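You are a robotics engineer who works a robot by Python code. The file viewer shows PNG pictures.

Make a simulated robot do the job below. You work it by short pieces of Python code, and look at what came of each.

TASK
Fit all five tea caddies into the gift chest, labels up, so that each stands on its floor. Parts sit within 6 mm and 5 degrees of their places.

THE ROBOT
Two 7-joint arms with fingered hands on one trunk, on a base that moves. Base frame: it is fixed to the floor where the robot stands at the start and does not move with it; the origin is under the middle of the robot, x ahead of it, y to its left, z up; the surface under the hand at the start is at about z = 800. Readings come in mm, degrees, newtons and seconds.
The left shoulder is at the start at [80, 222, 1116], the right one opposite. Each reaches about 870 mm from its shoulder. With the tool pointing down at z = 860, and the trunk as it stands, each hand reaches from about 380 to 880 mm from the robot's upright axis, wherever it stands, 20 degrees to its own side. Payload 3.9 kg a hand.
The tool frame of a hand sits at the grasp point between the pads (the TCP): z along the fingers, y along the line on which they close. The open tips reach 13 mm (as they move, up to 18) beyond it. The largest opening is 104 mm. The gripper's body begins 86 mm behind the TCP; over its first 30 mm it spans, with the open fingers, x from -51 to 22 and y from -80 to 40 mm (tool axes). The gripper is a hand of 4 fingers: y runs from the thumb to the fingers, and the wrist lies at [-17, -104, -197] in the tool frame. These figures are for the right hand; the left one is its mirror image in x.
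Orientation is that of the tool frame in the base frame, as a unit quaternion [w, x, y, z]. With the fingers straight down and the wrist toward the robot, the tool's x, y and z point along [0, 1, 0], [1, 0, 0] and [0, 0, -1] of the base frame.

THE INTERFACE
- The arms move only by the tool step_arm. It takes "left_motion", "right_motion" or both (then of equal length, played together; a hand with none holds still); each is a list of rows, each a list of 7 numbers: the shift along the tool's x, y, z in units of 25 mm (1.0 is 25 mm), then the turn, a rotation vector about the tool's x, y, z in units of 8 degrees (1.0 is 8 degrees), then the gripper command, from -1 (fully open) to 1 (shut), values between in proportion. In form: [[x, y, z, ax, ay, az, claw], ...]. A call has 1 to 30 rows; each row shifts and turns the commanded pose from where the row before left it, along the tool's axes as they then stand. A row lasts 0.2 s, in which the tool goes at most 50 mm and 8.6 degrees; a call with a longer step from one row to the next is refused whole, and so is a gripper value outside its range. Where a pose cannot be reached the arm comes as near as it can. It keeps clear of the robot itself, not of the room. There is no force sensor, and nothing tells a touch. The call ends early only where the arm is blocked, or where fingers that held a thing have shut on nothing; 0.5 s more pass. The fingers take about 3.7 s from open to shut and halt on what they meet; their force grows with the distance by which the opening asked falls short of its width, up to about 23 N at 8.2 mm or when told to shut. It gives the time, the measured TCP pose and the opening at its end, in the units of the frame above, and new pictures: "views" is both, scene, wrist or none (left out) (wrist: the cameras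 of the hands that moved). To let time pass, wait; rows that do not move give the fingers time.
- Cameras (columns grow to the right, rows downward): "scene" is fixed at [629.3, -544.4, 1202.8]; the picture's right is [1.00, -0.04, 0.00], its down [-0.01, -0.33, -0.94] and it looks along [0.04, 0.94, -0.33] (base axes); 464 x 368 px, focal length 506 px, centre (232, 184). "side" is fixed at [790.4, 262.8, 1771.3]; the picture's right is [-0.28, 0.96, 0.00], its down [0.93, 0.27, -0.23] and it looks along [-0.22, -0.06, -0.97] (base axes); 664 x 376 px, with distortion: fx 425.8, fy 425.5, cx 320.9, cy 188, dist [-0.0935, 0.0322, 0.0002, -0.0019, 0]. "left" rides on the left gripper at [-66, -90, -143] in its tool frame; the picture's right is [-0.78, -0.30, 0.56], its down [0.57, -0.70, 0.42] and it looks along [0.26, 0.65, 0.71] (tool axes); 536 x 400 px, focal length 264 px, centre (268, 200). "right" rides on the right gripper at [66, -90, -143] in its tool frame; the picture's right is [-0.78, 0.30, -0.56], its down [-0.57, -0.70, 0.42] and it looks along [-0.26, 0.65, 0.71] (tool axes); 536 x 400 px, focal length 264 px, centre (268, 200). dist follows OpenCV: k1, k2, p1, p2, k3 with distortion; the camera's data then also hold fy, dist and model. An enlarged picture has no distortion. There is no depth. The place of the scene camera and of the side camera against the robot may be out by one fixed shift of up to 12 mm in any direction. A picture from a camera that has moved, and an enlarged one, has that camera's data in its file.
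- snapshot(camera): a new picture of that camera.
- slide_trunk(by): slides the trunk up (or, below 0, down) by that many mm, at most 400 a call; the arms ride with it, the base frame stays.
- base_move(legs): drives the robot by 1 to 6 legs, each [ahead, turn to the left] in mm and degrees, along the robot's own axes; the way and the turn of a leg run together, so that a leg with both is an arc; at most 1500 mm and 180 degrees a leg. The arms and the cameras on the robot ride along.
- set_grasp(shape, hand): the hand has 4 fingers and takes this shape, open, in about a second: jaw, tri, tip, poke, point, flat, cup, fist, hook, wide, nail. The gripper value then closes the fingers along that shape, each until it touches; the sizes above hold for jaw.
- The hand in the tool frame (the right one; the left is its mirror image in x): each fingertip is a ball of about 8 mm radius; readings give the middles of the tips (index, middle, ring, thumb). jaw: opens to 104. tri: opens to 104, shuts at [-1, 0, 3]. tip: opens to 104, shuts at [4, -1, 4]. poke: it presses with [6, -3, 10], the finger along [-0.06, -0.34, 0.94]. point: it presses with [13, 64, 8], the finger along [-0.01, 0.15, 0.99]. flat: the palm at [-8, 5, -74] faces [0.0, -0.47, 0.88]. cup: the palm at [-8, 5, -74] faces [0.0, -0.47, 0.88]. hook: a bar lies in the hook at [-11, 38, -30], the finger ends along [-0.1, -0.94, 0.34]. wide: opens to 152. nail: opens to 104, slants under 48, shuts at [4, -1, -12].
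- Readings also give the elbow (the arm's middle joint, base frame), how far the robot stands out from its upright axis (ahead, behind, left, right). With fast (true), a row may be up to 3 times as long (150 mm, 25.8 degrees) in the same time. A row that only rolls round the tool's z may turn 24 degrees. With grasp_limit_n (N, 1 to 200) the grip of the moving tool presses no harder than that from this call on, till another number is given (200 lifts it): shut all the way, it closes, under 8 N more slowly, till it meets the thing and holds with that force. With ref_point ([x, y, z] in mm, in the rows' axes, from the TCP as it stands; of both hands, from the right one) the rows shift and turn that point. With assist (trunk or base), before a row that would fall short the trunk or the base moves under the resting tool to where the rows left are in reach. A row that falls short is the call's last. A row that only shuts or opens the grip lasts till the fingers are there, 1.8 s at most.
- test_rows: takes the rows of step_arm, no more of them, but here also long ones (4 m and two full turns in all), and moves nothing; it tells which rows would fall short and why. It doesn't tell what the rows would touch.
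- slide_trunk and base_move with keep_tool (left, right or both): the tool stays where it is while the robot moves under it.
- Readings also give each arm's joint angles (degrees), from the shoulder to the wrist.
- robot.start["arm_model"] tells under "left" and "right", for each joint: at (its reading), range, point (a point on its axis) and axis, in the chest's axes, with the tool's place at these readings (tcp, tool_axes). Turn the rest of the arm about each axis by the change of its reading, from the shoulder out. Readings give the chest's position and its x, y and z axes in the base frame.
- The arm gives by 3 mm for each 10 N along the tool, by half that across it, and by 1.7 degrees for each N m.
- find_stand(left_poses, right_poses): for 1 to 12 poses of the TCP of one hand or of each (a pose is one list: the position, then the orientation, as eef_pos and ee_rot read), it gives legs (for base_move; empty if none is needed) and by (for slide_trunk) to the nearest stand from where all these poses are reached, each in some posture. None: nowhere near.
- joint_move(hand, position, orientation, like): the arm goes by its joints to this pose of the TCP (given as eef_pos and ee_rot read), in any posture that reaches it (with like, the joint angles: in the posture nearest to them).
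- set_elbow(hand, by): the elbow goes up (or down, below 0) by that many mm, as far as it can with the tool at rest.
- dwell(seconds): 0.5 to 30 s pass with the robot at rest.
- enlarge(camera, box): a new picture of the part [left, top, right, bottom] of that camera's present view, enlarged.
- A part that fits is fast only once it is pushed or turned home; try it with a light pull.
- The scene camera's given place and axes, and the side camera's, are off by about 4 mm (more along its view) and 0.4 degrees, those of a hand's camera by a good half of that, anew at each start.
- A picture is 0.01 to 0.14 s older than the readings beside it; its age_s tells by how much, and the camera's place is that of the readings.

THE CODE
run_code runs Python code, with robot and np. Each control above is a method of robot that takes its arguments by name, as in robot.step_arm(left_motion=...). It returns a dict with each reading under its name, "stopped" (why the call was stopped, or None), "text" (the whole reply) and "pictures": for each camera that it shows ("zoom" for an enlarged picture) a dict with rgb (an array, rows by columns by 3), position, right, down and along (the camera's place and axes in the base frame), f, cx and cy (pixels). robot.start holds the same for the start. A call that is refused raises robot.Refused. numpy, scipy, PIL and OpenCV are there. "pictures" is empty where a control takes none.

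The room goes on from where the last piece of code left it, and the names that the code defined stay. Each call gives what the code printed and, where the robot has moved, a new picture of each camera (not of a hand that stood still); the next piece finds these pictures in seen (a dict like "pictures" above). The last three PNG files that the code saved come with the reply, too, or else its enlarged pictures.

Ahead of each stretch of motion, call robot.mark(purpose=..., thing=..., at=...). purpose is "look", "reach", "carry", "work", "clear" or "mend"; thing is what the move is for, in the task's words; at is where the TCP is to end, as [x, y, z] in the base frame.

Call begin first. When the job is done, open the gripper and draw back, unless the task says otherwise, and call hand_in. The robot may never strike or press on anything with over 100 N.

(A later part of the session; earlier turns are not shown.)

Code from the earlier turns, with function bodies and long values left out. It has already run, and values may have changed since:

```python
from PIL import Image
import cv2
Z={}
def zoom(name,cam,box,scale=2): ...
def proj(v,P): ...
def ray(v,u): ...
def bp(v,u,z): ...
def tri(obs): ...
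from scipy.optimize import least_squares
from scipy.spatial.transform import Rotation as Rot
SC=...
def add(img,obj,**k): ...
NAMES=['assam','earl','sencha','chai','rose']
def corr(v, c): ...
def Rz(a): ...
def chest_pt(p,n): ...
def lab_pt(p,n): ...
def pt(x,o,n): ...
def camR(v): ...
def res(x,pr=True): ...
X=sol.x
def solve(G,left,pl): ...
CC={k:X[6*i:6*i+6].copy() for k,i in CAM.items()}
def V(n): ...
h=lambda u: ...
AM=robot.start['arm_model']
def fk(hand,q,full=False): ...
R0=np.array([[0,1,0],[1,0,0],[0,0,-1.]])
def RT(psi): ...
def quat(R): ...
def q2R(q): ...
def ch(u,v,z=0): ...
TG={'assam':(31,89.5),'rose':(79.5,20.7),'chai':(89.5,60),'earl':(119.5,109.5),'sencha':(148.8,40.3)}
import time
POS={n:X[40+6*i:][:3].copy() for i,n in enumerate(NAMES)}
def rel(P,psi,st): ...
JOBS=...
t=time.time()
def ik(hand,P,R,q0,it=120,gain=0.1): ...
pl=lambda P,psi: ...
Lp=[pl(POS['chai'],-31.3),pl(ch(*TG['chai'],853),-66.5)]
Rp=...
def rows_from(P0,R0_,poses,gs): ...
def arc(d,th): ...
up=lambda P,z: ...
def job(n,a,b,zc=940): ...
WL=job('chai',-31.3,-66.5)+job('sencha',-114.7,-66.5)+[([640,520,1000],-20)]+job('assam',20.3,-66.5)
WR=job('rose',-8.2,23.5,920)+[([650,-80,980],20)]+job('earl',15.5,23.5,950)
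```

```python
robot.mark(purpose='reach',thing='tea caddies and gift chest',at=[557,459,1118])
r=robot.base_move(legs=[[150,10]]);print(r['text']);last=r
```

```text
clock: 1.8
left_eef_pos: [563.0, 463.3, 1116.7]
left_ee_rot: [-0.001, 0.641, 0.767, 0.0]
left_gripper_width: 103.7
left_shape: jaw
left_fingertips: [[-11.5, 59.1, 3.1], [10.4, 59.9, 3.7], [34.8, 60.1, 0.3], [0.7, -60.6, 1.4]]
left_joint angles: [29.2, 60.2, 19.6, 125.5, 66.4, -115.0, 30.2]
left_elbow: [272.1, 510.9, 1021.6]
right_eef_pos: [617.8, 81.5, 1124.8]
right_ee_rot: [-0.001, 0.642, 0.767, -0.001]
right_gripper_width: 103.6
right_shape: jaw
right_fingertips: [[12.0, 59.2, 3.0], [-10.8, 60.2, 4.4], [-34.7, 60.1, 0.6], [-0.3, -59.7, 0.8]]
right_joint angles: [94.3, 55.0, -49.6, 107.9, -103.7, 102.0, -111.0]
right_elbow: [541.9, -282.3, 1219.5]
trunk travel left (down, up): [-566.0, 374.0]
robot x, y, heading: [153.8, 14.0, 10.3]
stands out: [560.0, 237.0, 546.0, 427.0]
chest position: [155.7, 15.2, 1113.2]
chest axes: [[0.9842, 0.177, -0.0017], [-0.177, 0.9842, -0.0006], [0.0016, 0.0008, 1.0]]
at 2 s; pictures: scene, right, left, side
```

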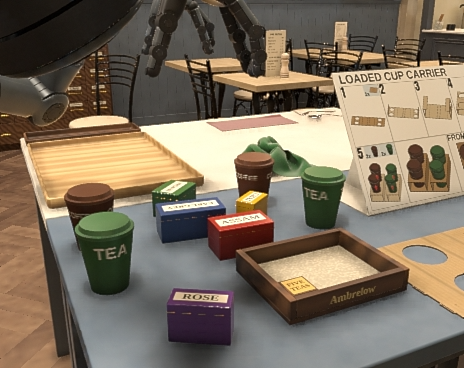

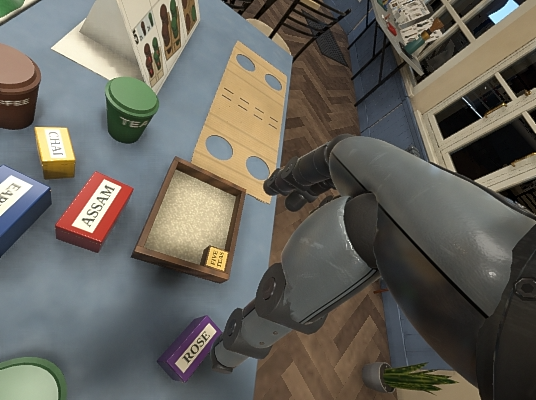

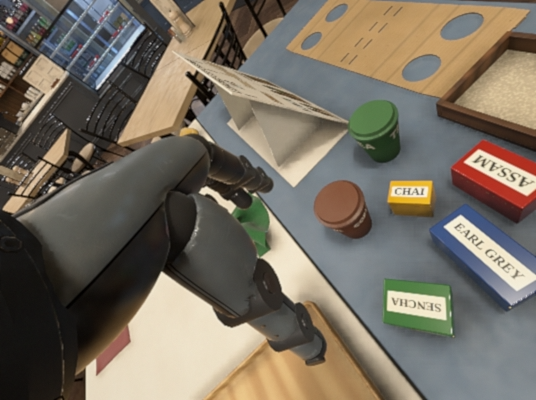

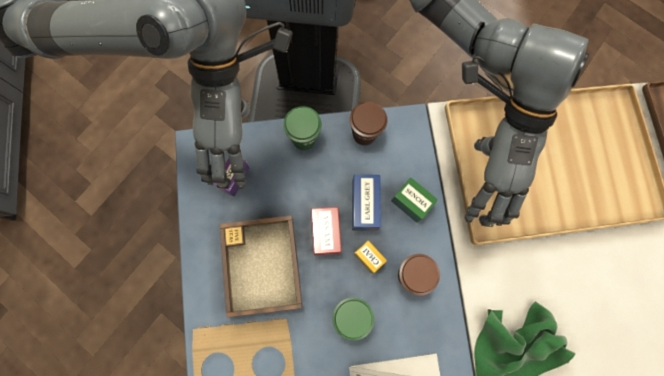

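```python
from scipy.ndimage import map_coordinates, gaussian_filter1d
PAR={};PRI={}
for k in 'scrl': PAR['cam_'+k]=CC[k].copy()
PAR['shift']=X[70:73].copy()
PAR['chest']=X[24:40].copy()
PAR['ztop']=np.array([857.])
for i,n in enumerate(NAMES):
    p=X[40+6*i:][:6];PAR[n+'@0']=np.array([*p[:4],0,0]);PAR['lab_'+n]=p[4:6].copy()
STATE={n:n+'@0' for n in NAMES}
SHOT={};EDG={}
def addshot(name,pose=None):
    SHOT[name]=dict(cam=name[0],pose=None if pose is None else 'pose_'+name[0]+str(pose),state=dict(STATE))
    if pose is not None: PAR.setdefault(SHOT[name]['pose'],np.zeros(6))
def VV(name,P=None):
    P=P or PAR;s=SHOT[name];c=P['cam_'+s['cam']]
    if s['pose']: c=c+P[s['pose']]
    return corr(Z[name],c)
def oR(p): return Rot.from_rotvec(np.radians([p[4],p[5],0])).as_matrix()@Rz(p[3])
HC=50.
def dims(n): l=PAR['lab_'+n];return np.array([l[0]/.86,l[1]/.45])
def geom(key,P):
    # corner points of an object
    if key=='chest':
        x,y,a,L,W,t,z0,zf,zt,bu,bv,zb,l0,l1,m0,m1=P['chest']
        rc=lambda a0,a1,b0,b1,z:[[a0,b0,z],[a1,b0,z],[a1,b1,z],[a0,b1,z]]
        Q=np.array(rc(-t,L+t,-t,W+t,zt)+rc(0,L,0,W,zt)+rc(0,L,0,W,zf)+rc(l0,l1,m0,m1,zb)+rc(0,bu,0,bv,zt)+rc(0,bu,0,bv,zf))
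        return Q@Rz(a).T+[x,y,0]
    l,w=P['lab_'+key.split('@')[0]]/2;p=P[key]
    return np.array([[-l,-w,0],[l,-w,0],[l,w,0],[-l,w,0]])@oR(p).T+p[:3]
def boxes(name):
    B=[]
    for n,k in SHOT[name]['state'].items():
        p=PAR[k];d=dims(n)/2;B.append((k,oR(p),p[:3],np.array([-d[0],-d[1],-HC]),np.array([d[0],d[1],0])))
    x,y,a,L,W,t,z0,zf,zt,bu,bv=PAR['chest'][:11];R=Rz(a);o=np.array([x,y,0])
    for lo,hi in [((-t,-t),(0,W+t)),((L,-t),(L+t,W+t)),((0,-t),(L,0)),((0,W),(L,W+t)),((0,0),(bu,bv))]:
        B.append(('chest',R,o,np.array([*lo,z0]),np.array([*hi,zt])))
    return B
def hidden(name,Pts,key,cam):
    H=np.zeros(len(Pts),bool)
    for k,R,o,lo,hi in boxes(name):
        m=-0.1 if k==key else 1.5
        a=(Pts-o)@R;d=(cam-Pts)@R
        t1=(lo-m-a)/d;t2=(hi+m-a)/d
        tn=np.minimum(t1,t2).max(1);tf=np.maximum(t1,t2).min(1)
        H|=(tn<tf)&(tf>0)&(tn<1)
    return H
def detect(name,rng=1.2,keys=None):
    v=VV(name);im=Z[name]['rgb'].astype(float);Hh,Ww=im.shape[:2];out=[]
    for key in keys or (list(SHOT[name]['state'].values())+['chest']):
        G=geom(key,PAR)
        for e in range(len(G)):
            g=e//4;e2=g*4+(e+1)%4;A,B=G[e],G[e2];ln=np.linalg.norm(B-A);inn=np.cross([0,0,1],(B-A)/ln)
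            camin=(v['position']-A)@inn>0;kind='lab';sg=1
            if key=='chest':
                if g==0:
                    if not camin: continue
                    kind='out'
                if g==1:
                    if camin: continue
                    kind='floor'
                if g==2:
                    if not camin: continue
                    kind='floor'
                if g==3: kind='gold'
                if g>=4:
                    if e%4 in (0,3) or (camin!=(g==4)): continue
                    kind='floor';sg=-1
            s=np.arange(2,ln-2,0.7)/ln;Pts=A+np.outer(s,B-A)
            if ((Pts-v['position'])@v['along']).min()<30: continue
            U=proj(v,Pts);tt=U[-1]-U[0];tt/=np.linalg.norm(tt);nn=np.array([-tt[1],tt[0]])
            if (proj(v,Pts[0]+inn)[0]-U[0])@nn*sg<0: nn=-nn
            sc=v['f']/((Pts.mean(0)-v['position'])@v['along']);K=max(rng*sc,2.0)
            ok=~hidden(name,Pts,key,v['position'])&(U>K+6).all(1)&(U[:,0]<Ww-K-6)&(U[:,1]<Hh-K-6)
            if ok.sum()<10: continue
            U=U[ok];o=np.arange(-K-4,K+4.01,0.25);Q=U[:,None,:]+o[None,:,None]*nn
            pr=np.stack([map_coordinates(im[...,c],[Q[...,1]-.5,Q[...,0]-.5],order=1) for c in range(3)],-1)
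            if kind=='lab': f=pr.min(-1)*.5+pr.mean(-1)*.5
            elif kind=='out': f=(pr[...,0]*.6-pr[...,2])
            else: f=pr[...,:2].mean(-1)
            d=gaussian_filter1d(f,3.5,axis=1,order=1)*4;d2=np.where(np.abs(o)<=K,d,-9)
            j=d2.argmax(1);ii=np.arange(len(U));den=d[ii,j-1]-2*d[ii,j]+d[ii,j+1]
            off=o[j]+0.25*np.clip(0.5*(d[ii,j-1]-d[ii,j+1])/np.minimum(den,-1e-9),-1,1)
            cin=pr[ii,np.minimum(j+11,len(o)-1)];cout=pr[ii,np.maximum(j-11,0)]
            ok=(d[ii,j]>4)&(np.abs(off)<K-.3)
            sat=(cout.max(1)-cout.min(1))/(cout.max(1)+1)
            wood=lambda c:(c[:,0]>1.15*c[:,1])&(c[:,0]>1.3*c[:,2])
            if kind=='lab': ok&=(cin.min(1)>95)&((sat>0.3)|(cout.max(1)>150))
            if kind=='floor': ok&=wood(cout)&(cin[:,1]>65)&(cin[:,0]<1.3*cin[:,1])&(cin[:,0]>1.1*cin[:,2])
            if kind=='gold': ok&=wood(cout)&(cin[:,0]>110)
            if kind=='out': ok&=wood(cin)&(cout[:,2]>0.93*cout[:,0])&(cout[:,2]>55)
            if ok.sum()<10: continue
            x=(U@tt)[ok];y=off[ok];Uo=U[ok]
            best=None
            for _ in range(40):
                a,b=np.random.choice(len(x),2,replace=False)
                if abs(x[a]-x[b])<3: continue
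                m=(y[a]-y[b])/(x[a]-x[b])
                if abs(m)>0.15: continue
                inl=np.abs(y-y[a]-m*(x-x[a]))<0.6
                if best is None or inl.sum()>best.sum(): best=inl
            if best is None or best.sum()<10: continue
            c=np.polyfit(x[best],y[best],1);xm=x[best].mean();xs=x[best].std()
            pts=np.array([Uo[0]+tt*(xx-x[0])+nn*np.polyval(c,xx) for xx in (xm-xs,xm+xs)])
            sig=np.hypot(0.25*np.sqrt(max(1,30/best.sum())),(0.06 if kind in('lab','gold') else 0.18)*sc)
            out.append((key,e,e2,pts,sig,sc))
    if keys: out+=[o for o in EDG.get(name,[]) if o[0] not in keys]
    EDG[name]=out;return len(out)
def eres(P,shots,mm=False):
    r=[];G={}
    for name in shots:
        v=VV(name,P);U={}
        for key,e,e2,pts,sig,sc in EDG.get(name,[]):
            if key not in G: G[key]=geom(key,P)
            if key not in U: U[key]=proj(v,G[key])
            a,b=U[key][e],U[key][e2];t=(b-a)/np.hypot(*(b-a))
            r.append(((pts-a)@np.array([-t[1],t[0]]))/(sc if mm else sig))
    return np.concatenate(r) if r else np.zeros(0)
def pres(P,free):
    r=[]
    for k in free:
        p=P[k]
        if k in('cam_s','cam_c'):
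            c=p.copy();c[:3]-=camR(Z[k[-1]+'_cad']).T@P['shift'];r+=list(c/(3,3,6,.3,.3,.3))
        elif k.startswith('cam_'): r+=list(p/(2,2,3,.25,.25,.25))
        elif k=='shift': r+=list(p/5)
        elif k.startswith('pose_'): r+=list(p/(.8,.8,.8,.12,.12,.12))
        elif k.endswith('@0'): r+=[(p[2]-P['ztop'][0])/.03,p[4]/.03,p[5]/.03]
        elif k=='chest': r+=[(p[7]-p[6]-7.5)/.5,*((p-X[24:40])/30)]
        elif k in PRI: r+=list((p-PRI[k][0])/PRI[k][1])
    return np.array(r)
SD={}
def fit(free,shots):
    idx=np.cumsum([0]+[len(PAR[k]) for k in free])
    def un(x):
        P=dict(PAR)
        for i,k in enumerate(free): P[k]=x[idx[i]:idx[i+1]]
        return P
    def f(x):
        P=un(x);e=eres(P,shots);e=np.sign(e)*np.sqrt(8*(np.sqrt(1+e*e/4)-1));return np.r_[e,pres(P,free)]
    s=least_squares(f,np.concatenate([PAR[k] for k in free]),x_scale='jac',max_nfev=15)
    PAR.update({k:v.copy() for k,v in un(s.x).items()})
    sd=np.sqrt(np.diag(np.linalg.pinv(s.jac.T@s.jac)))
    for i,k in enumerate(free): SD[k]=sd[idx[i]:idx[i+1]]
    return np.sqrt(np.mean(eres(PAR,shots,True)**2))
def draw(name,scale=2,box=True):
    v=VV(name);im=cv2.resize(Z[name]['rgb'],None,fx=scale,fy=scale,interpolation=cv2.INTER_CUBIC)
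    I=lambda u:tuple(int(x) for x in np.clip(np.round((u*scale-.5)*8),-1e6,1e6))
    def line(A,B,c):
        if min((A-v['position'])@v['along'],(B-v['position'])@v['along'])>20:
            a,b=proj(v,[A,B]);cv2.line(im,I(a),I(b),c,1,cv2.LINE_AA,3)
    if box:
      for k,R,o,lo,hi in boxes(name):
        C=np.array([[(lo,hi)[(i>>a)&1][a] for a in range(3)] for i in range(8)])@R.T+o
        for i in range(8):
            for a in range(3):
                if not (i>>a)&1 and (k!='chest' or i>=4): line(C[i],C[i|1<<a],(0,255,255))
    for key,e,e2,pts,sig,sc in EDG.get(name,[]):
        for p in pts: cv2.circle(im,I(p),20,(255,0,255),-1,cv2.LINE_AA,3)
    Image.fromarray(im).save(name+'.png')
for n in SC: addshot(n,0 if n[0] in 'rl' else None)
for n,c,b in [('r_1a','right',[110,150,270,290]),('r_1b','right',[0,115,150,260]),('r_1c','right',[140,305,240,390]),('l_1a','left',[375,130,536,260]),('l_1b','left',[375,215,536,345]),('l_1c','left',[410,20,536,150])]:
    zoom(n,c,b);addshot(n,1)
t=time.time()
new=[n for n in SHOT if '_1' in n]
for n in new: detect(n,4)
print(fit(['pose_r1','pose_l1'],new))
for it in range(2):
    print([detect(n,1.0) for n in SHOT])
    print(fit(list(PAR),list(SHOT)),time.time()-t)
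for k in PAR: print(k,PAR[k],SD[k][:4])
for n in ['c_cad','s_cad','r_1a']: draw(n,3 if n[0]=='c' else 2)
```

```text
0.5042845092058713
[16, 14, 14, 15, 16, 19, 19, 4, 15, 4, 4, 9, 15, 15, 4, 11, 7, 5]
0.10148774204871536 2.2862517833709717
[16, 14, 14, 15, 16, 19, 19, 4, 15, 4, 4, 9, 15, 15, 4, 11, 7, 5]
0.10311487017613294 4.005963087081909
cam_s [ 4.08  2.49  7.71  0.12  0.04 -0.18] [2.03 2.42 2.79 0.1 ]
cam_c [-0.16  6.08  7.3  -0.07 -0.07  0.07] [2.48 2.17 3.3  0.02]
cam_r [ 1.35  1.67  2.    0.18 -0.14  0.36] [1.53 1.46 1.91 0.1 ]
cam_l [-2.35  0.84 -1.9  -0.2   0.02  0.19] [1.46 1.42 1.89 0.11]
shift [-0.08  3.15 -5.99] [2.7  2.82 2.79]
chest [728.92  29.31  23.48 180.5  140.25  10.13 804.69 812.19 838.97  39.93  39.68 839.95   2.86  37.01   2.75  36.92] [2.12 1.8  0.12 0.75]
ztop [855.65] [2.42]
assam@0 [672.   245.06 855.64  20.16   0.    -0.  ] [1.93 1.5  2.42 0.13]
lab_assam [83.2  26.22] [0.35 0.12]
earl@0 [ 584.4   312.77  855.65 -164.6     0.      0.  ] [1.76 1.48 2.42 0.14]
lab_earl [100.39  26.33] [0.42 0.12]
sencha@0 [548.04 415.14 855.64  65.29   0.    -0.  ] [1.74 1.6  2.42 0.17]
lab_sencha [66.54 26.25] [0.29 0.14]
chai@0 [ 699.32  352.51  855.65 -121.28    0.     -0.  ] [2.01 1.59 2.42 0.18]
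lab_chai [49.67 17.56] [0.23 0.1 ]
rose@0 [609.99   5.4  855.65  -8.23   0.     0.01] [1.87 1.77 2.42 0.15]
lab_rose [66.46 17.49] [0.28 0.09]
pose_r0 [-0.28  0.1   0.65 -0.03 -0.    0.07] [0.61 0.65 0.6  0.08]
pose_l0 [-0.63  0.15 -0.13  0.03  0.07  0.  ] [0.62 0.61 0.62 0.09]
pose_r1 [ 0.49  0.16 -0.5   0.07 -0.03  0.01] [0.6  0.63 0.6  0.08]
pose_l1 [ 0.25 -0.01 -0.   -0.07 -0.06  0.04] [0.63 0.62 0.62 0.09]
at 2 s; pictures: c_cad.png, s_cad.png, r_1a.png
```

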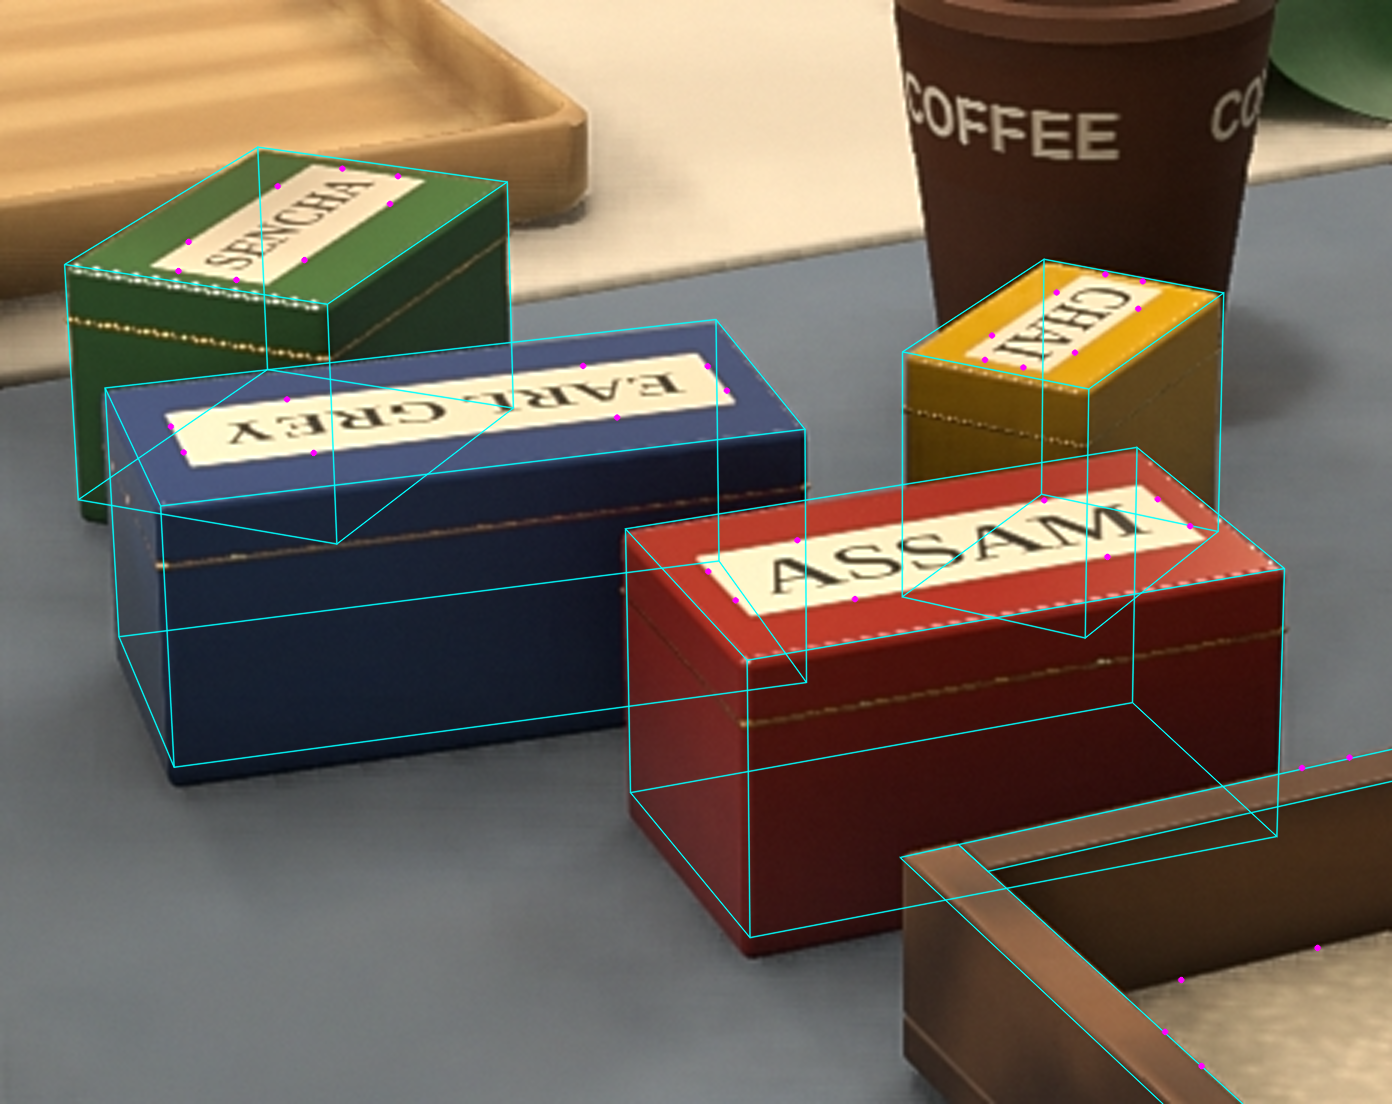

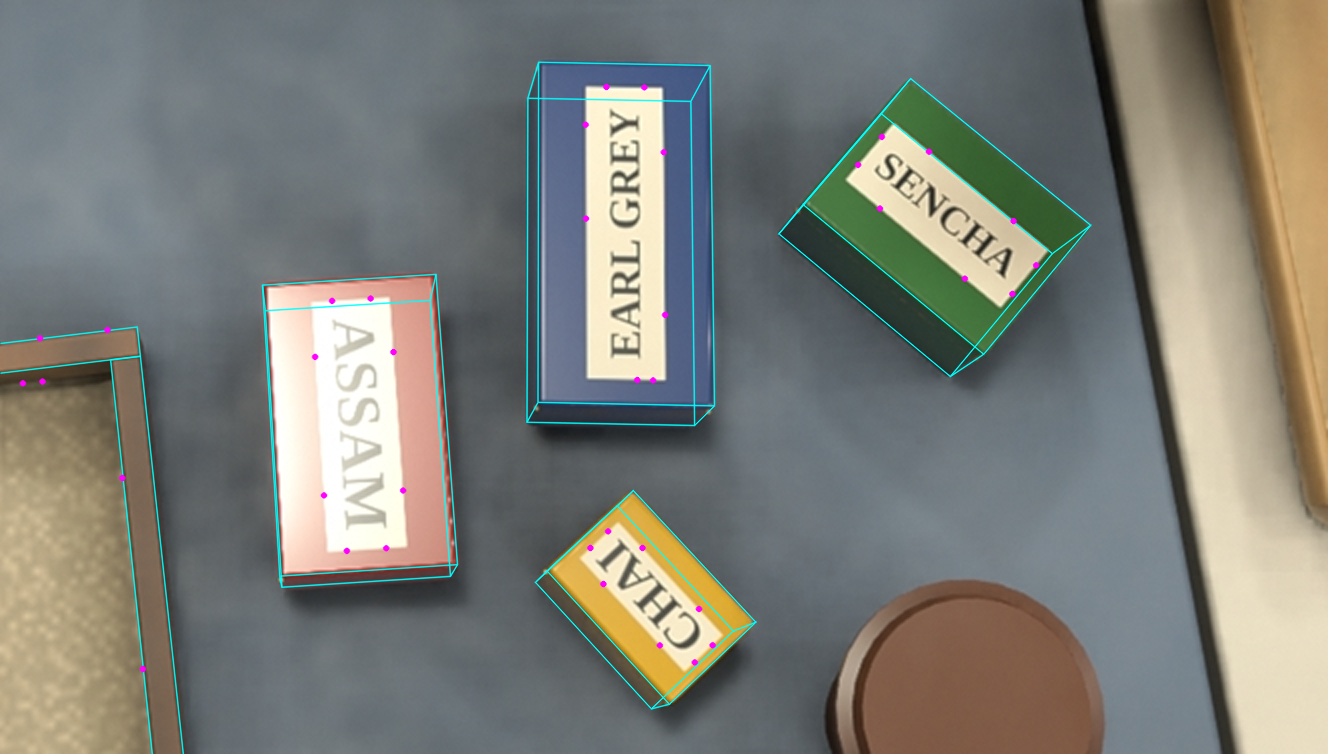

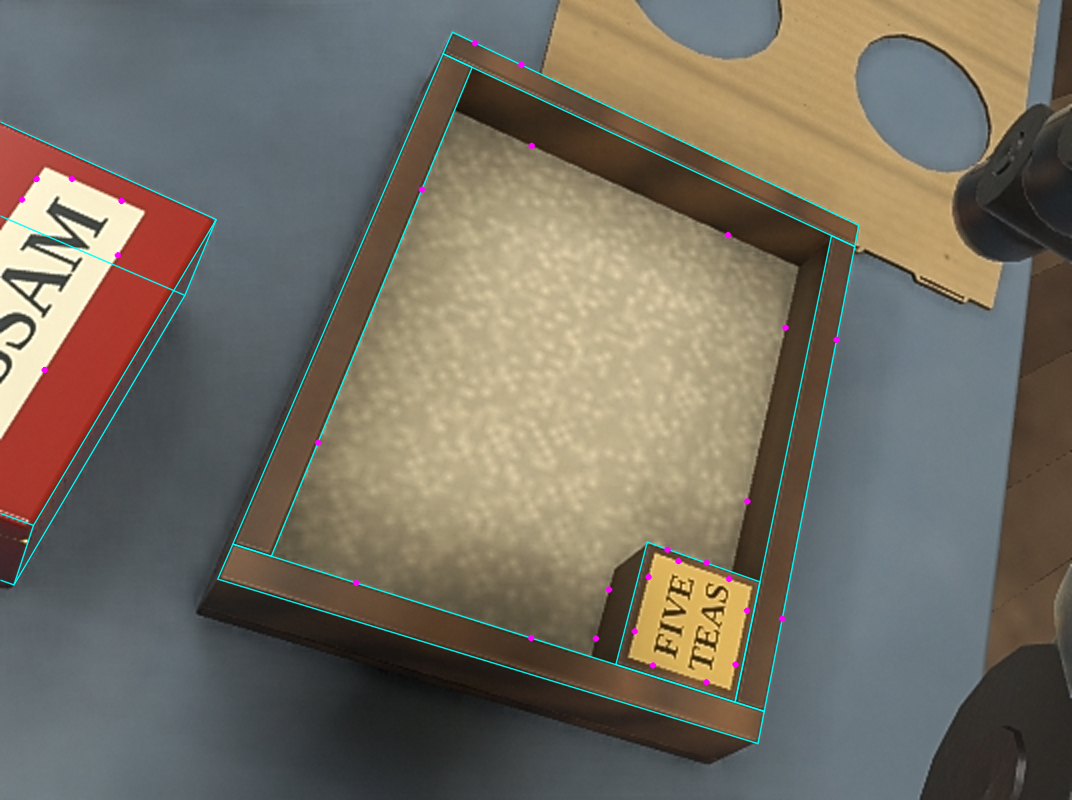

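```python
DIM={'assam':(98.1,58.2),'earl':(118.1,58.2),'sencha':(78.2,58.2),'chai':(58.2,38.3),'rose':(78.2,38.3)}
def dims(n): return np.array(DIM[n])
HC=55.
zoom('c_as','scene',[200,205,282,265]);addshot('c_as');detect('c_as')
draw('c_rose',3);draw('c_as',3);draw('r_1c',3)
```

```text
at 2 s; pictures: c_rose.png, c_as.png, r_1c.png
```

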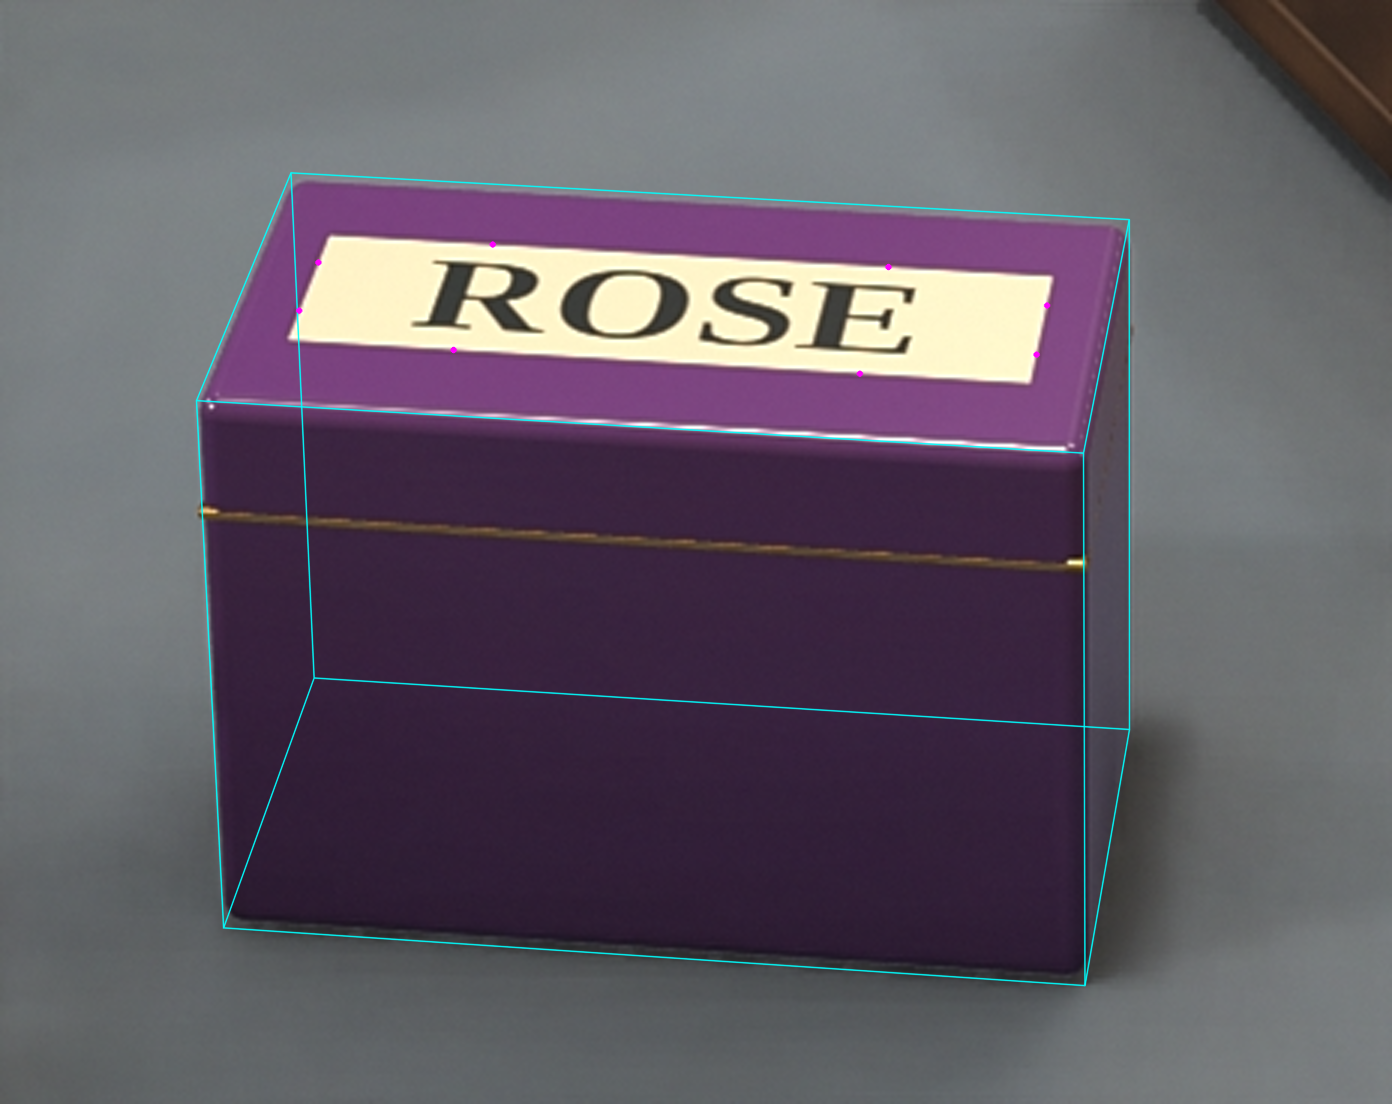

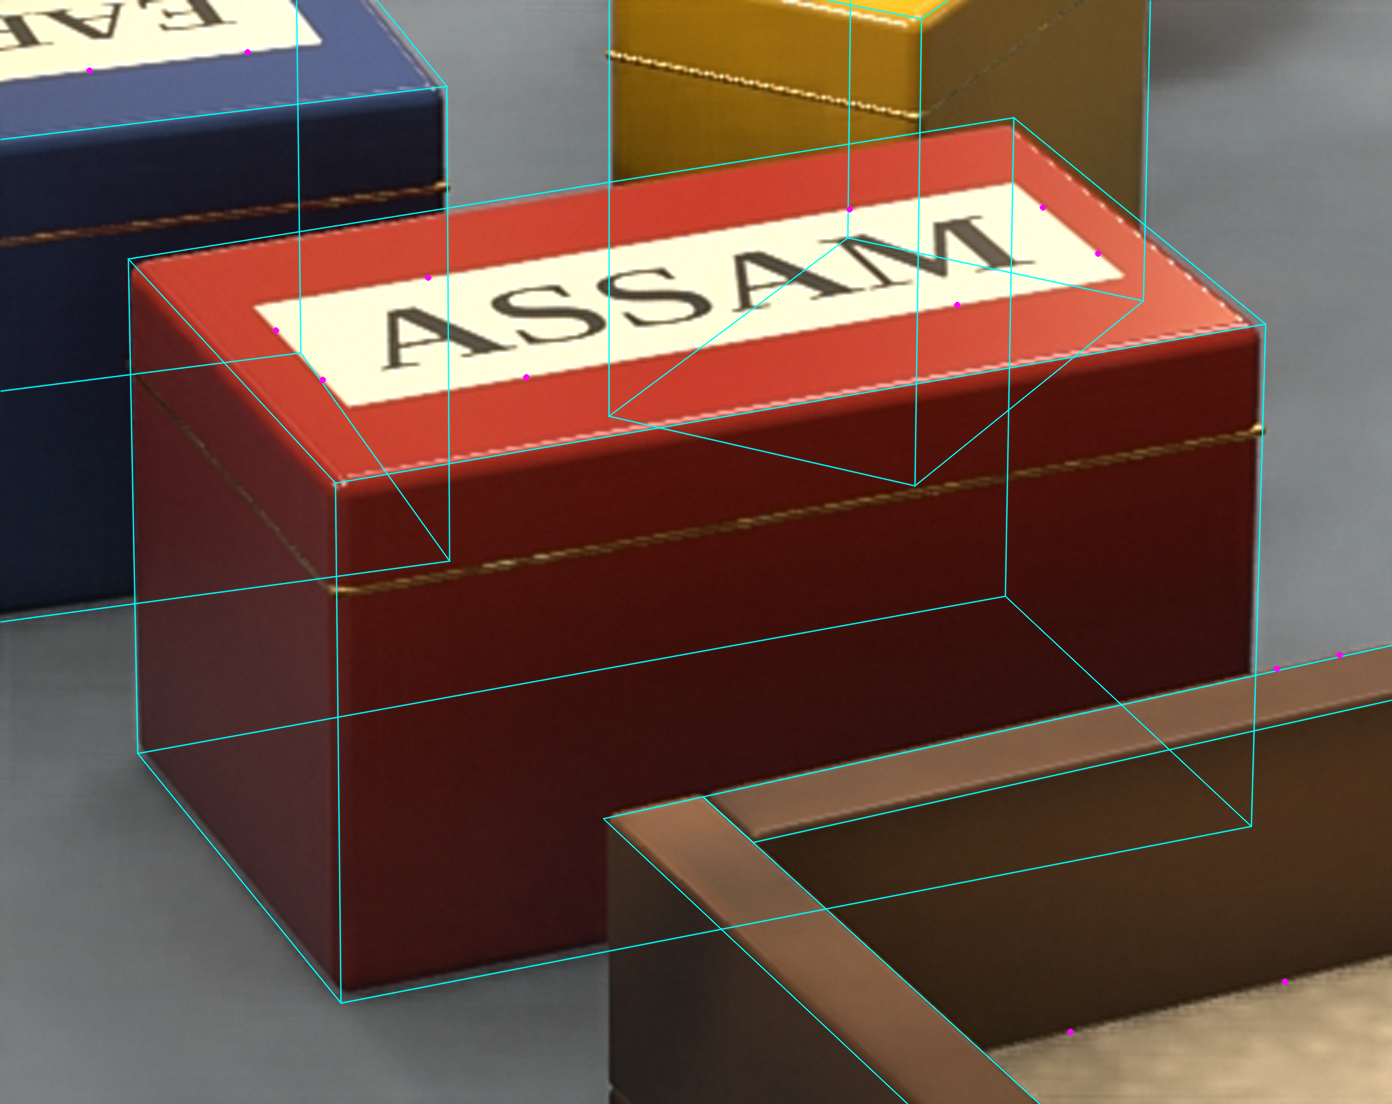

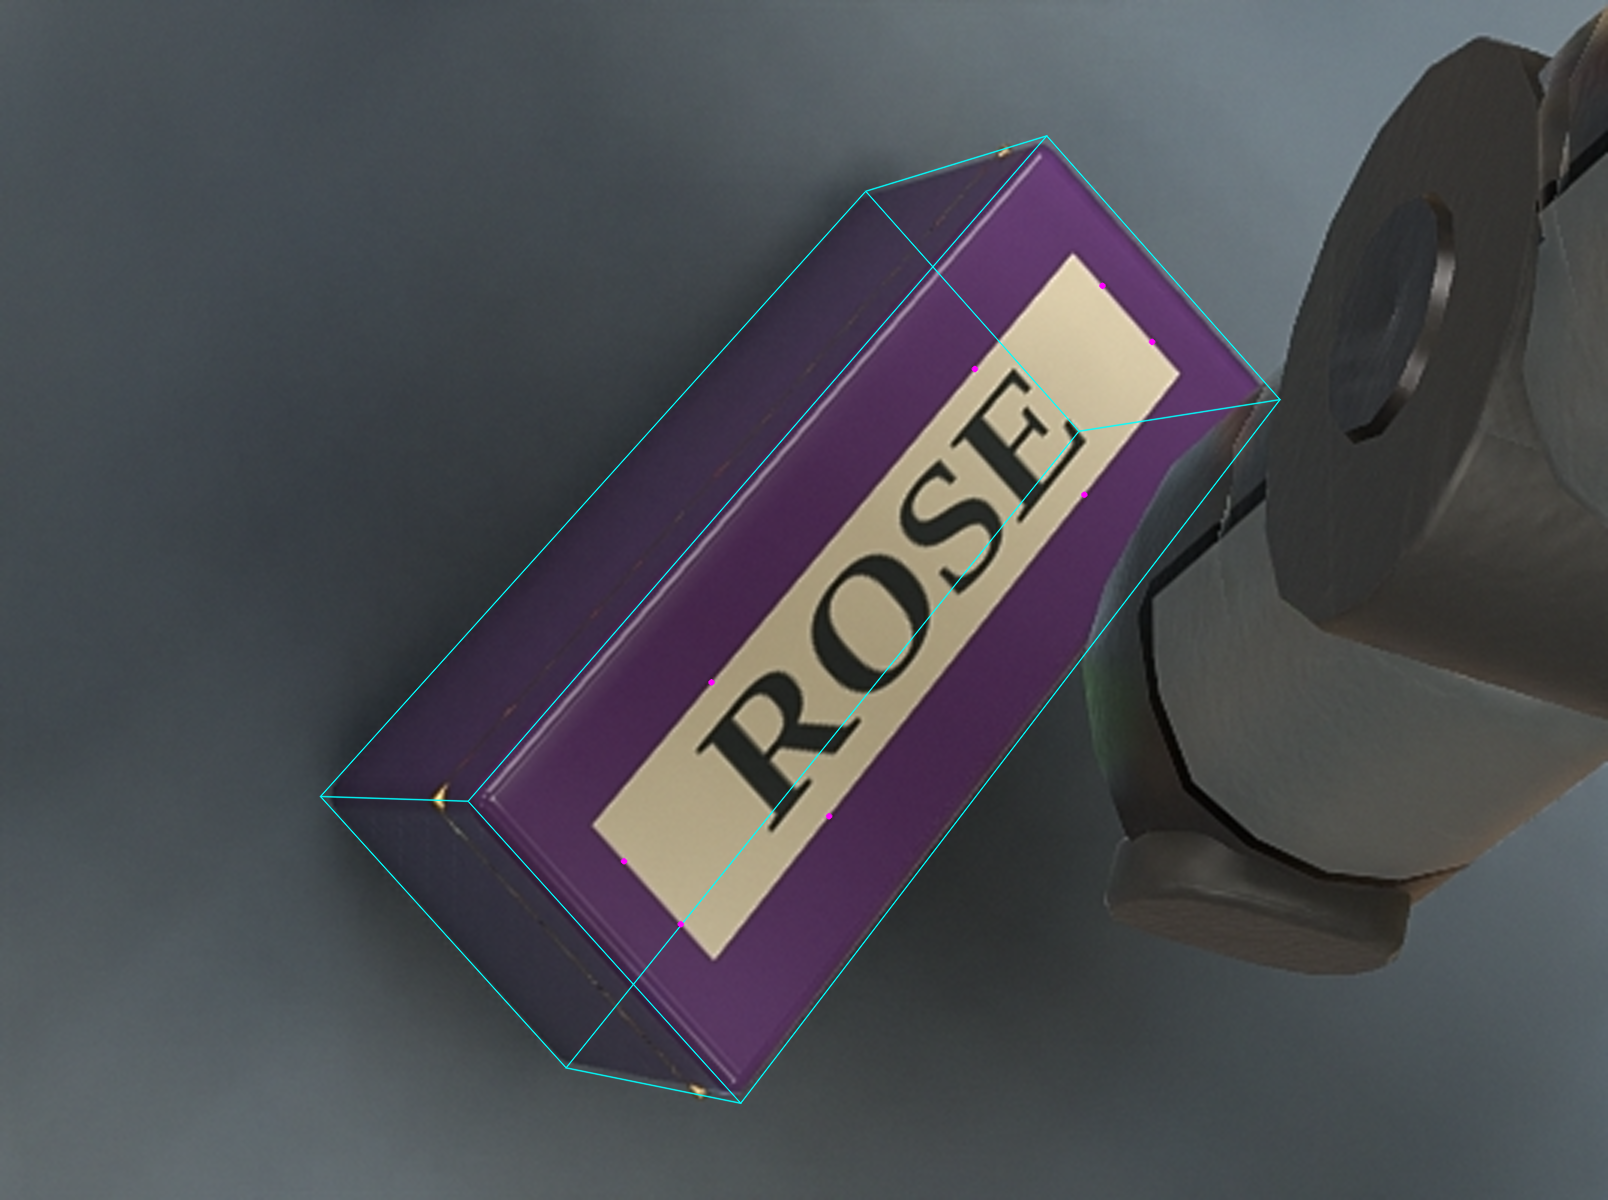

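```python
HC=54.5
robot.mark(purpose='reach',thing='Chai tea caddy',at=[699,352,848])
r=robot.set_grasp(shape='tri',hand='left');print(r['text']);last=r
zoom('c_lh','scene',[110,0,290,110],2)
```

```text
clock: 2.7
left_eef_pos: [560.7, 463.3, 1118.4]
left_ee_rot: [0.001, 0.641, 0.768, 0.0]
left_gripper_width: 103.8
left_shape: tri
left_fingertips: [[-11.5, 59.1, 3.1], [10.4, 59.9, 3.7], [30.0, -7.8, -50.4], [0.7, -60.6, 1.4]]
left_joint angles: [29.2, 60.2, 19.6, 125.5, 66.4, -115.0, 30.2]
left_elbow: [272.1, 510.9, 1021.6]
right_eef_pos: [615.7, 81.2, 1126.3]
right_ee_rot: [0.0, 0.641, 0.768, 0.0]
right_gripper_width: 103.6
right_shape: jaw
right_fingertips: [[12.0, 59.2, 3.0], [-10.8, 60.2, 4.4], [-34.7, 60.1, 0.6], [-0.3, -59.7, 0.8]]
right_joint angles: [94.3, 55.0, -49.6, 107.9, -103.7, 102.0, -111.0]
right_elbow: [540.2, -278.6, 1217.7]
trunk travel left (down, up): [-566.0, 374.0]
robot x, y, heading: [153.7, 14.0, 10.4]
stands out: [559.0, 237.0, 546.0, 428.0]
chest position: [154.0, 13.3, 1113.9]
chest axes: [[0.984, 0.178, -0.0002], [-0.178, 0.984, -0.0001], [0.0002, 0.0001, 1.0]]
at 3 s; pictures: scene, side, c_lh.png
```

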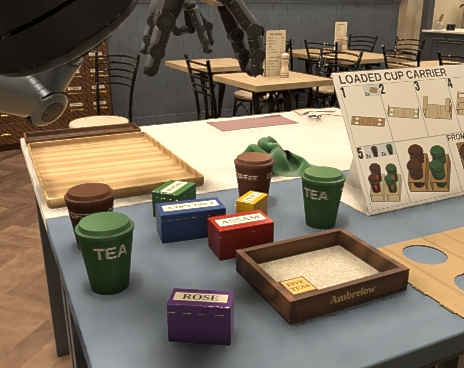

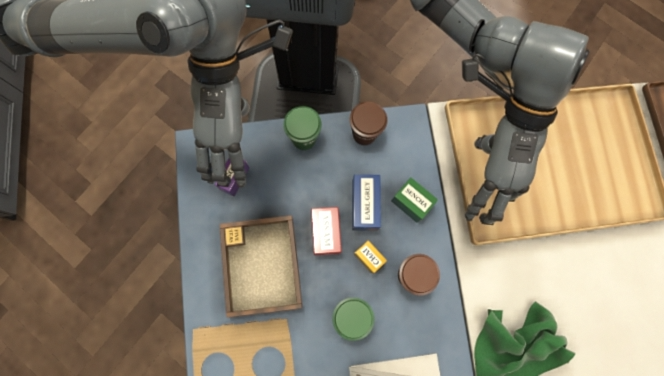

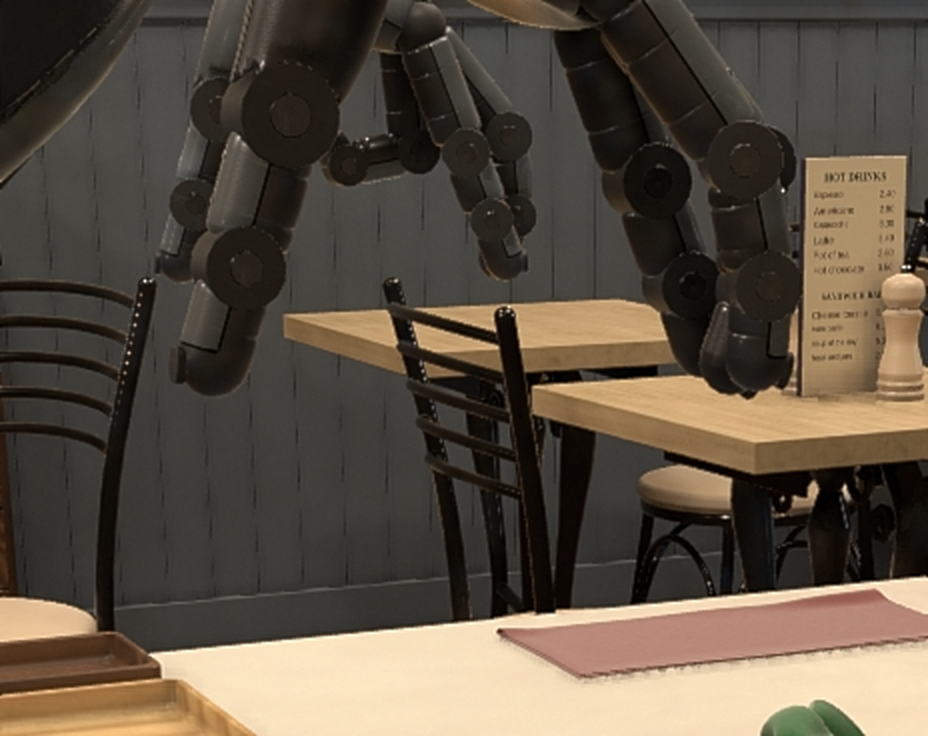

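```python
from math import comb
MOUNT={'left':np.array([-66,-90,-143.]),'right':np.array([66,-90,-143.])}
CMD={'left':[np.array([561.5,463.1,1117.6]),RT(10.27),-1.],'right':[np.array([616.5,81.2,1125.6]),RT(10.25),-1.]}
def gv(w,full=104.): return float(np.clip(1-2*w/full,-1,1))
def plan(hand,ctrl,R1=None,g=None,vmax=40,wmax=7.5,nmin=2,rot=(0,1),gr=(0,1),start=None):
    P0,Ra,g0=start or CMD[hand];R1=Ra if R1 is None else R1;g=g0 if g is None else g
    C=np.array([P0,*ctrl],float);k=len(C)-1;T=np.linspace(0,1,400)
    B=sum(comb(k,i)*np.outer(T**i*(1-T)**(k-i),C[i]) for i in range(k+1))
    S=np.r_[0,np.cumsum(np.linalg.norm(np.diff(B,axis=0),axis=1))]+T*1e-6
    w=Rot.from_matrix(Ra.T@R1).as_rotvec();ang=np.degrees(np.linalg.norm(w))
    for n in range(nmin,31):
        sp=np.minimum(np.minimum(np.arange(1,n+1),np.arange(n,0,-1)),3.);s=np.r_[0,np.cumsum(sp)/sp.sum()]
        a=np.clip((s-rot[0])/(rot[1]-rot[0]),0,1)
        if np.diff(s).max()*S[-1]<=vmax and np.diff(a).max()*ang<=wmax: break
    b=np.clip((s-gr[0])/(gr[1]-gr[0]),0,1)
    return [(np.array([np.interp(s[i]*S[-1],S,B[:,c]) for c in range(3)]),Ra@Rot.from_rotvec(w*a[i]).as_matrix(),g0+(g-g0)*b[i]) for i in range(1,n+1)]
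LOG=[]
def run(left=None,right=None,test=False,**kw):
    global last
    pl={h:list(p) for h,p in (('left',left),('right',right)) if p};n=max(map(len,pl.values()));a={}
    for h,p in pl.items():
        p+=[p[-1]]*(n-len(p));a[h+'_motion']=rows_from(CMD[h][0],CMD[h][1],[x[:2] for x in p],[x[2] for x in p])
    if test:
        t=robot.test_rows(**a)['text']
        if not t.startswith('every row'): raise RuntimeError(t)
        if test=='only': print(t);return
    r=robot.step_arm(**a,**kw);last=r
    for h,p in pl.items():
        CMD[h]=list(p[-1]);Rm=q2R(r[h+'_ee_rot']);LOG.append((h,CMD[h][0],CMD[h][1],np.array(r[h+'_eef_pos']),Rm))
        print(h,n,'rows t',r['clock'],'cmd',CMD[h][0],'err',np.array(r[h+'_eef_pos'])-CMD[h][0],np.degrees(Rot.from_matrix(Rm@CMD[h][1].T).as_rotvec()),'w',r[h+'_gripper_width'],'\n  ',r[h+'_fingertips'],r[h+'_joint angles'],'elbow',r[h+'_elbow'],'chest z',r['chest position'][2])
    if r['stopped']: print(r['text']);raise RuntimeError(r['stopped'])
    return r
def mark(p,t,at): robot.mark(purpose=p,thing=t,at=[round(float(x),1) for x in at])
c=PAR['chai@0'][:3]
mark('reach','Chai tea caddy',up(c,850))
run(left=plan('left',[up(c,1040),up(c,980),up(c,888)],RT(-31.3),gv(60),rot=(0,.8),gr=(0,.7)),test=True)
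```

```text
left 10 rows t 5.7 cmd [699.32 352.51 888.  ] err [-0.92 -2.71  1.6 ] [-0.01  0.26 -0.03] w 61.4 
   [[-9.8, 38.2, 4.3], [11.6, 38.1, 3.6], [30.4, -7.2, -53.3], [0.6, -38.7, 3.2]] [28.7, 54.6, -18.1, 109.1, 68.2, -74.0, -4.5] elbow [287.1, 484.0, 979.0] chest z 1113.4
at 6 s; pictures: scene, left, side
```

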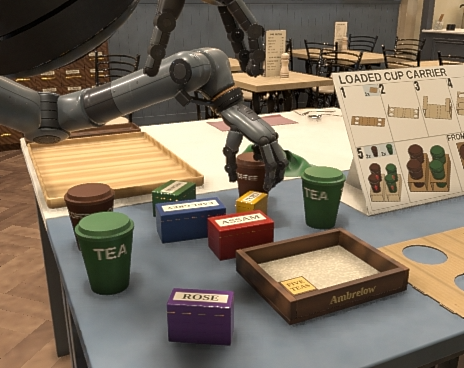

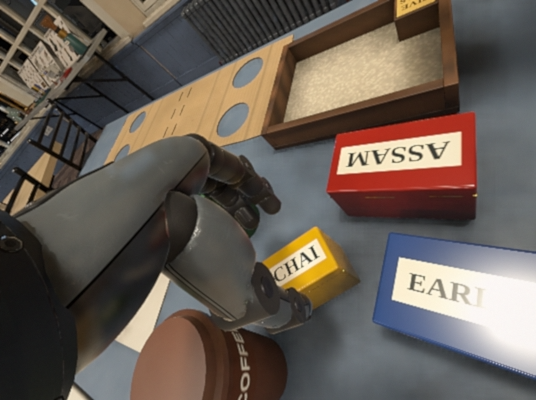

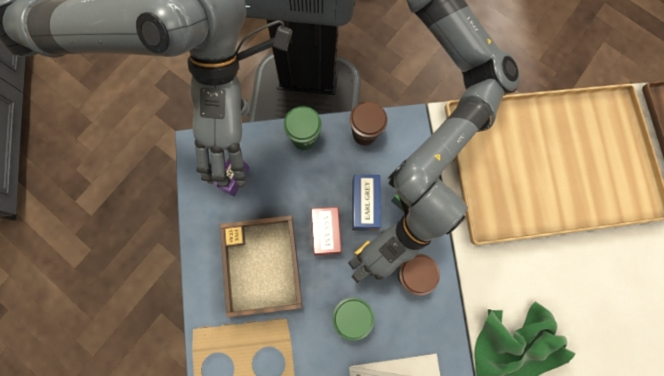

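```python
CN={'s':'side','c':'scene','r':'right','l':'left'}
def tool_from(name):
    # tool pose in the fitted world, from a hand camera's shot
    hand=CN[name[0]];v=corr(Z[name],PAR[SHOT[name]['pose']])
    R=camR(v)@CM[hand].T;return v['position']-R@MOUNT[hand],R
CM={}
for hd in ('left','right'):
    M=np.array([[-.7754,.2967,-.5573],[-.5732,-.701,.4245],[-.2647,.6487,.7136]])
    if hd=='left': M=M*np.array([[1,-1,-1],[-1,1,1],[-1,1,1]])
    U,_,Vt=np.linalg.svd(M.T);CM[hd]=U@Vt
new=[]
for n,c,b in [('l_2a','left',[255,205,375,305]),('l_2b','left',[320,105,490,225]),('l_2c','left',[255,0,465,155]),('l_2d','left',[375,230,536,345])]:
    zoom(n,c,b);addshot(n,2);new.append(n)
for rg in (4,1.5):
    print([detect(n,rg) for n in new]);print(fit(['pose_l2'],new))
[detect(n,0.8) for n in new]
print(fit(list(PAR),list(SHOT)))
for k in PAR: print(k,PAR[k],SD[k][:4])
P,R=tool_from('l_2a');print(P,R.T@(PAR['chai@0'][:3]-P))
zoom('c_2','scene',[205,125,305,225]);addshot('c_2')
for n in ['l_2a','l_2c','c_2']: draw(n)
print(proj(VV('c_2'),np.array(last['left_fingertips'])@R.T+P)*2)
```

```text
[3, 5, 9, 3]
0.08520559515063664
[3, 5, 9, 3]
0.08648250822891466
0.10313060915767727
cam_s [ 3.72  2.41  7.26  0.12  0.04 -0.17] [1.74 1.97 2.37 0.1 ]
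cam_c [-0.13  6.58  6.22 -0.07 -0.07  0.08] [1.94 1.84 2.34 0.02]
cam_r [ 1.68  1.97  2.04  0.16 -0.14  0.36] [1.31 1.21 1.63 0.1 ]
cam_l [-2.19  0.79 -2.09 -0.22  0.05  0.19] [1.26 1.22 1.63 0.09]
shift [-0.07  2.7  -6.09] [2.4  2.64 2.77]
chest [729.09  28.64  23.48 180.71 140.46  10.07 804.12 811.62 838.56  39.94  39.73 839.48   2.86  37.03   2.81  37.02] [1.44 1.3  0.12 0.55]
ztop [855.2] [1.99]
assam@0 [672.12 244.66 855.2   20.14   0.    -0.  ] [1.32 1.17 1.99 0.13]
lab_assam [83.23 26.25] [0.25 0.09]
earl@0 [ 584.43  312.45  855.2  -164.6     0.      0.  ] [1.25 1.17 1.99 0.13]
lab_earl [100.44  26.29] [0.3  0.09]
sencha@0 [548.05 414.93 855.2   65.29   0.    -0.  ] [1.28 1.28 1.99 0.17]
lab_sencha [66.6  26.28] [0.21 0.11]
chai@0 [ 699.47  352.24  855.21 -121.29    0.01   -0.  ] [1.39 1.27 1.99 0.16]
lab_chai [49.66 17.54] [0.17 0.07]
rose@0 [610.01   4.78 855.21  -8.23   0.     0.01] [1.29 1.25 1.99 0.15]
lab_rose [66.53 17.51] [0.2  0.08]
pose_r0 [-0.22  0.15  0.6  -0.03  0.    0.07] [0.6  0.62 0.59 0.08]
pose_l0 [-0.57  0.08 -0.08  0.04  0.05  0.01] [0.54 0.55 0.59 0.07]
pose_r1 [ 0.49  0.16 -0.46  0.07 -0.03  0.01] [0.59 0.62 0.59 0.08]
pose_l1 [ 0.25 -0.02  0.13 -0.06 -0.08  0.04] [0.62 0.59 0.55 0.07]
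pose_l2 [-0.03  0.07 -0.2  -0.03  0.05 -0.01] [0.62 0.65 0.68 0.07]
[698.37 349.51 889.6 ] [ 2.93 -0.33 34.39]
[[560.84 458.25]
 [597.07 430.58]
 [473.6  171.03]
 [308.88 392.81]]
at 6 s; pictures: l_2a.png, l_2c.png, c_2.png
```

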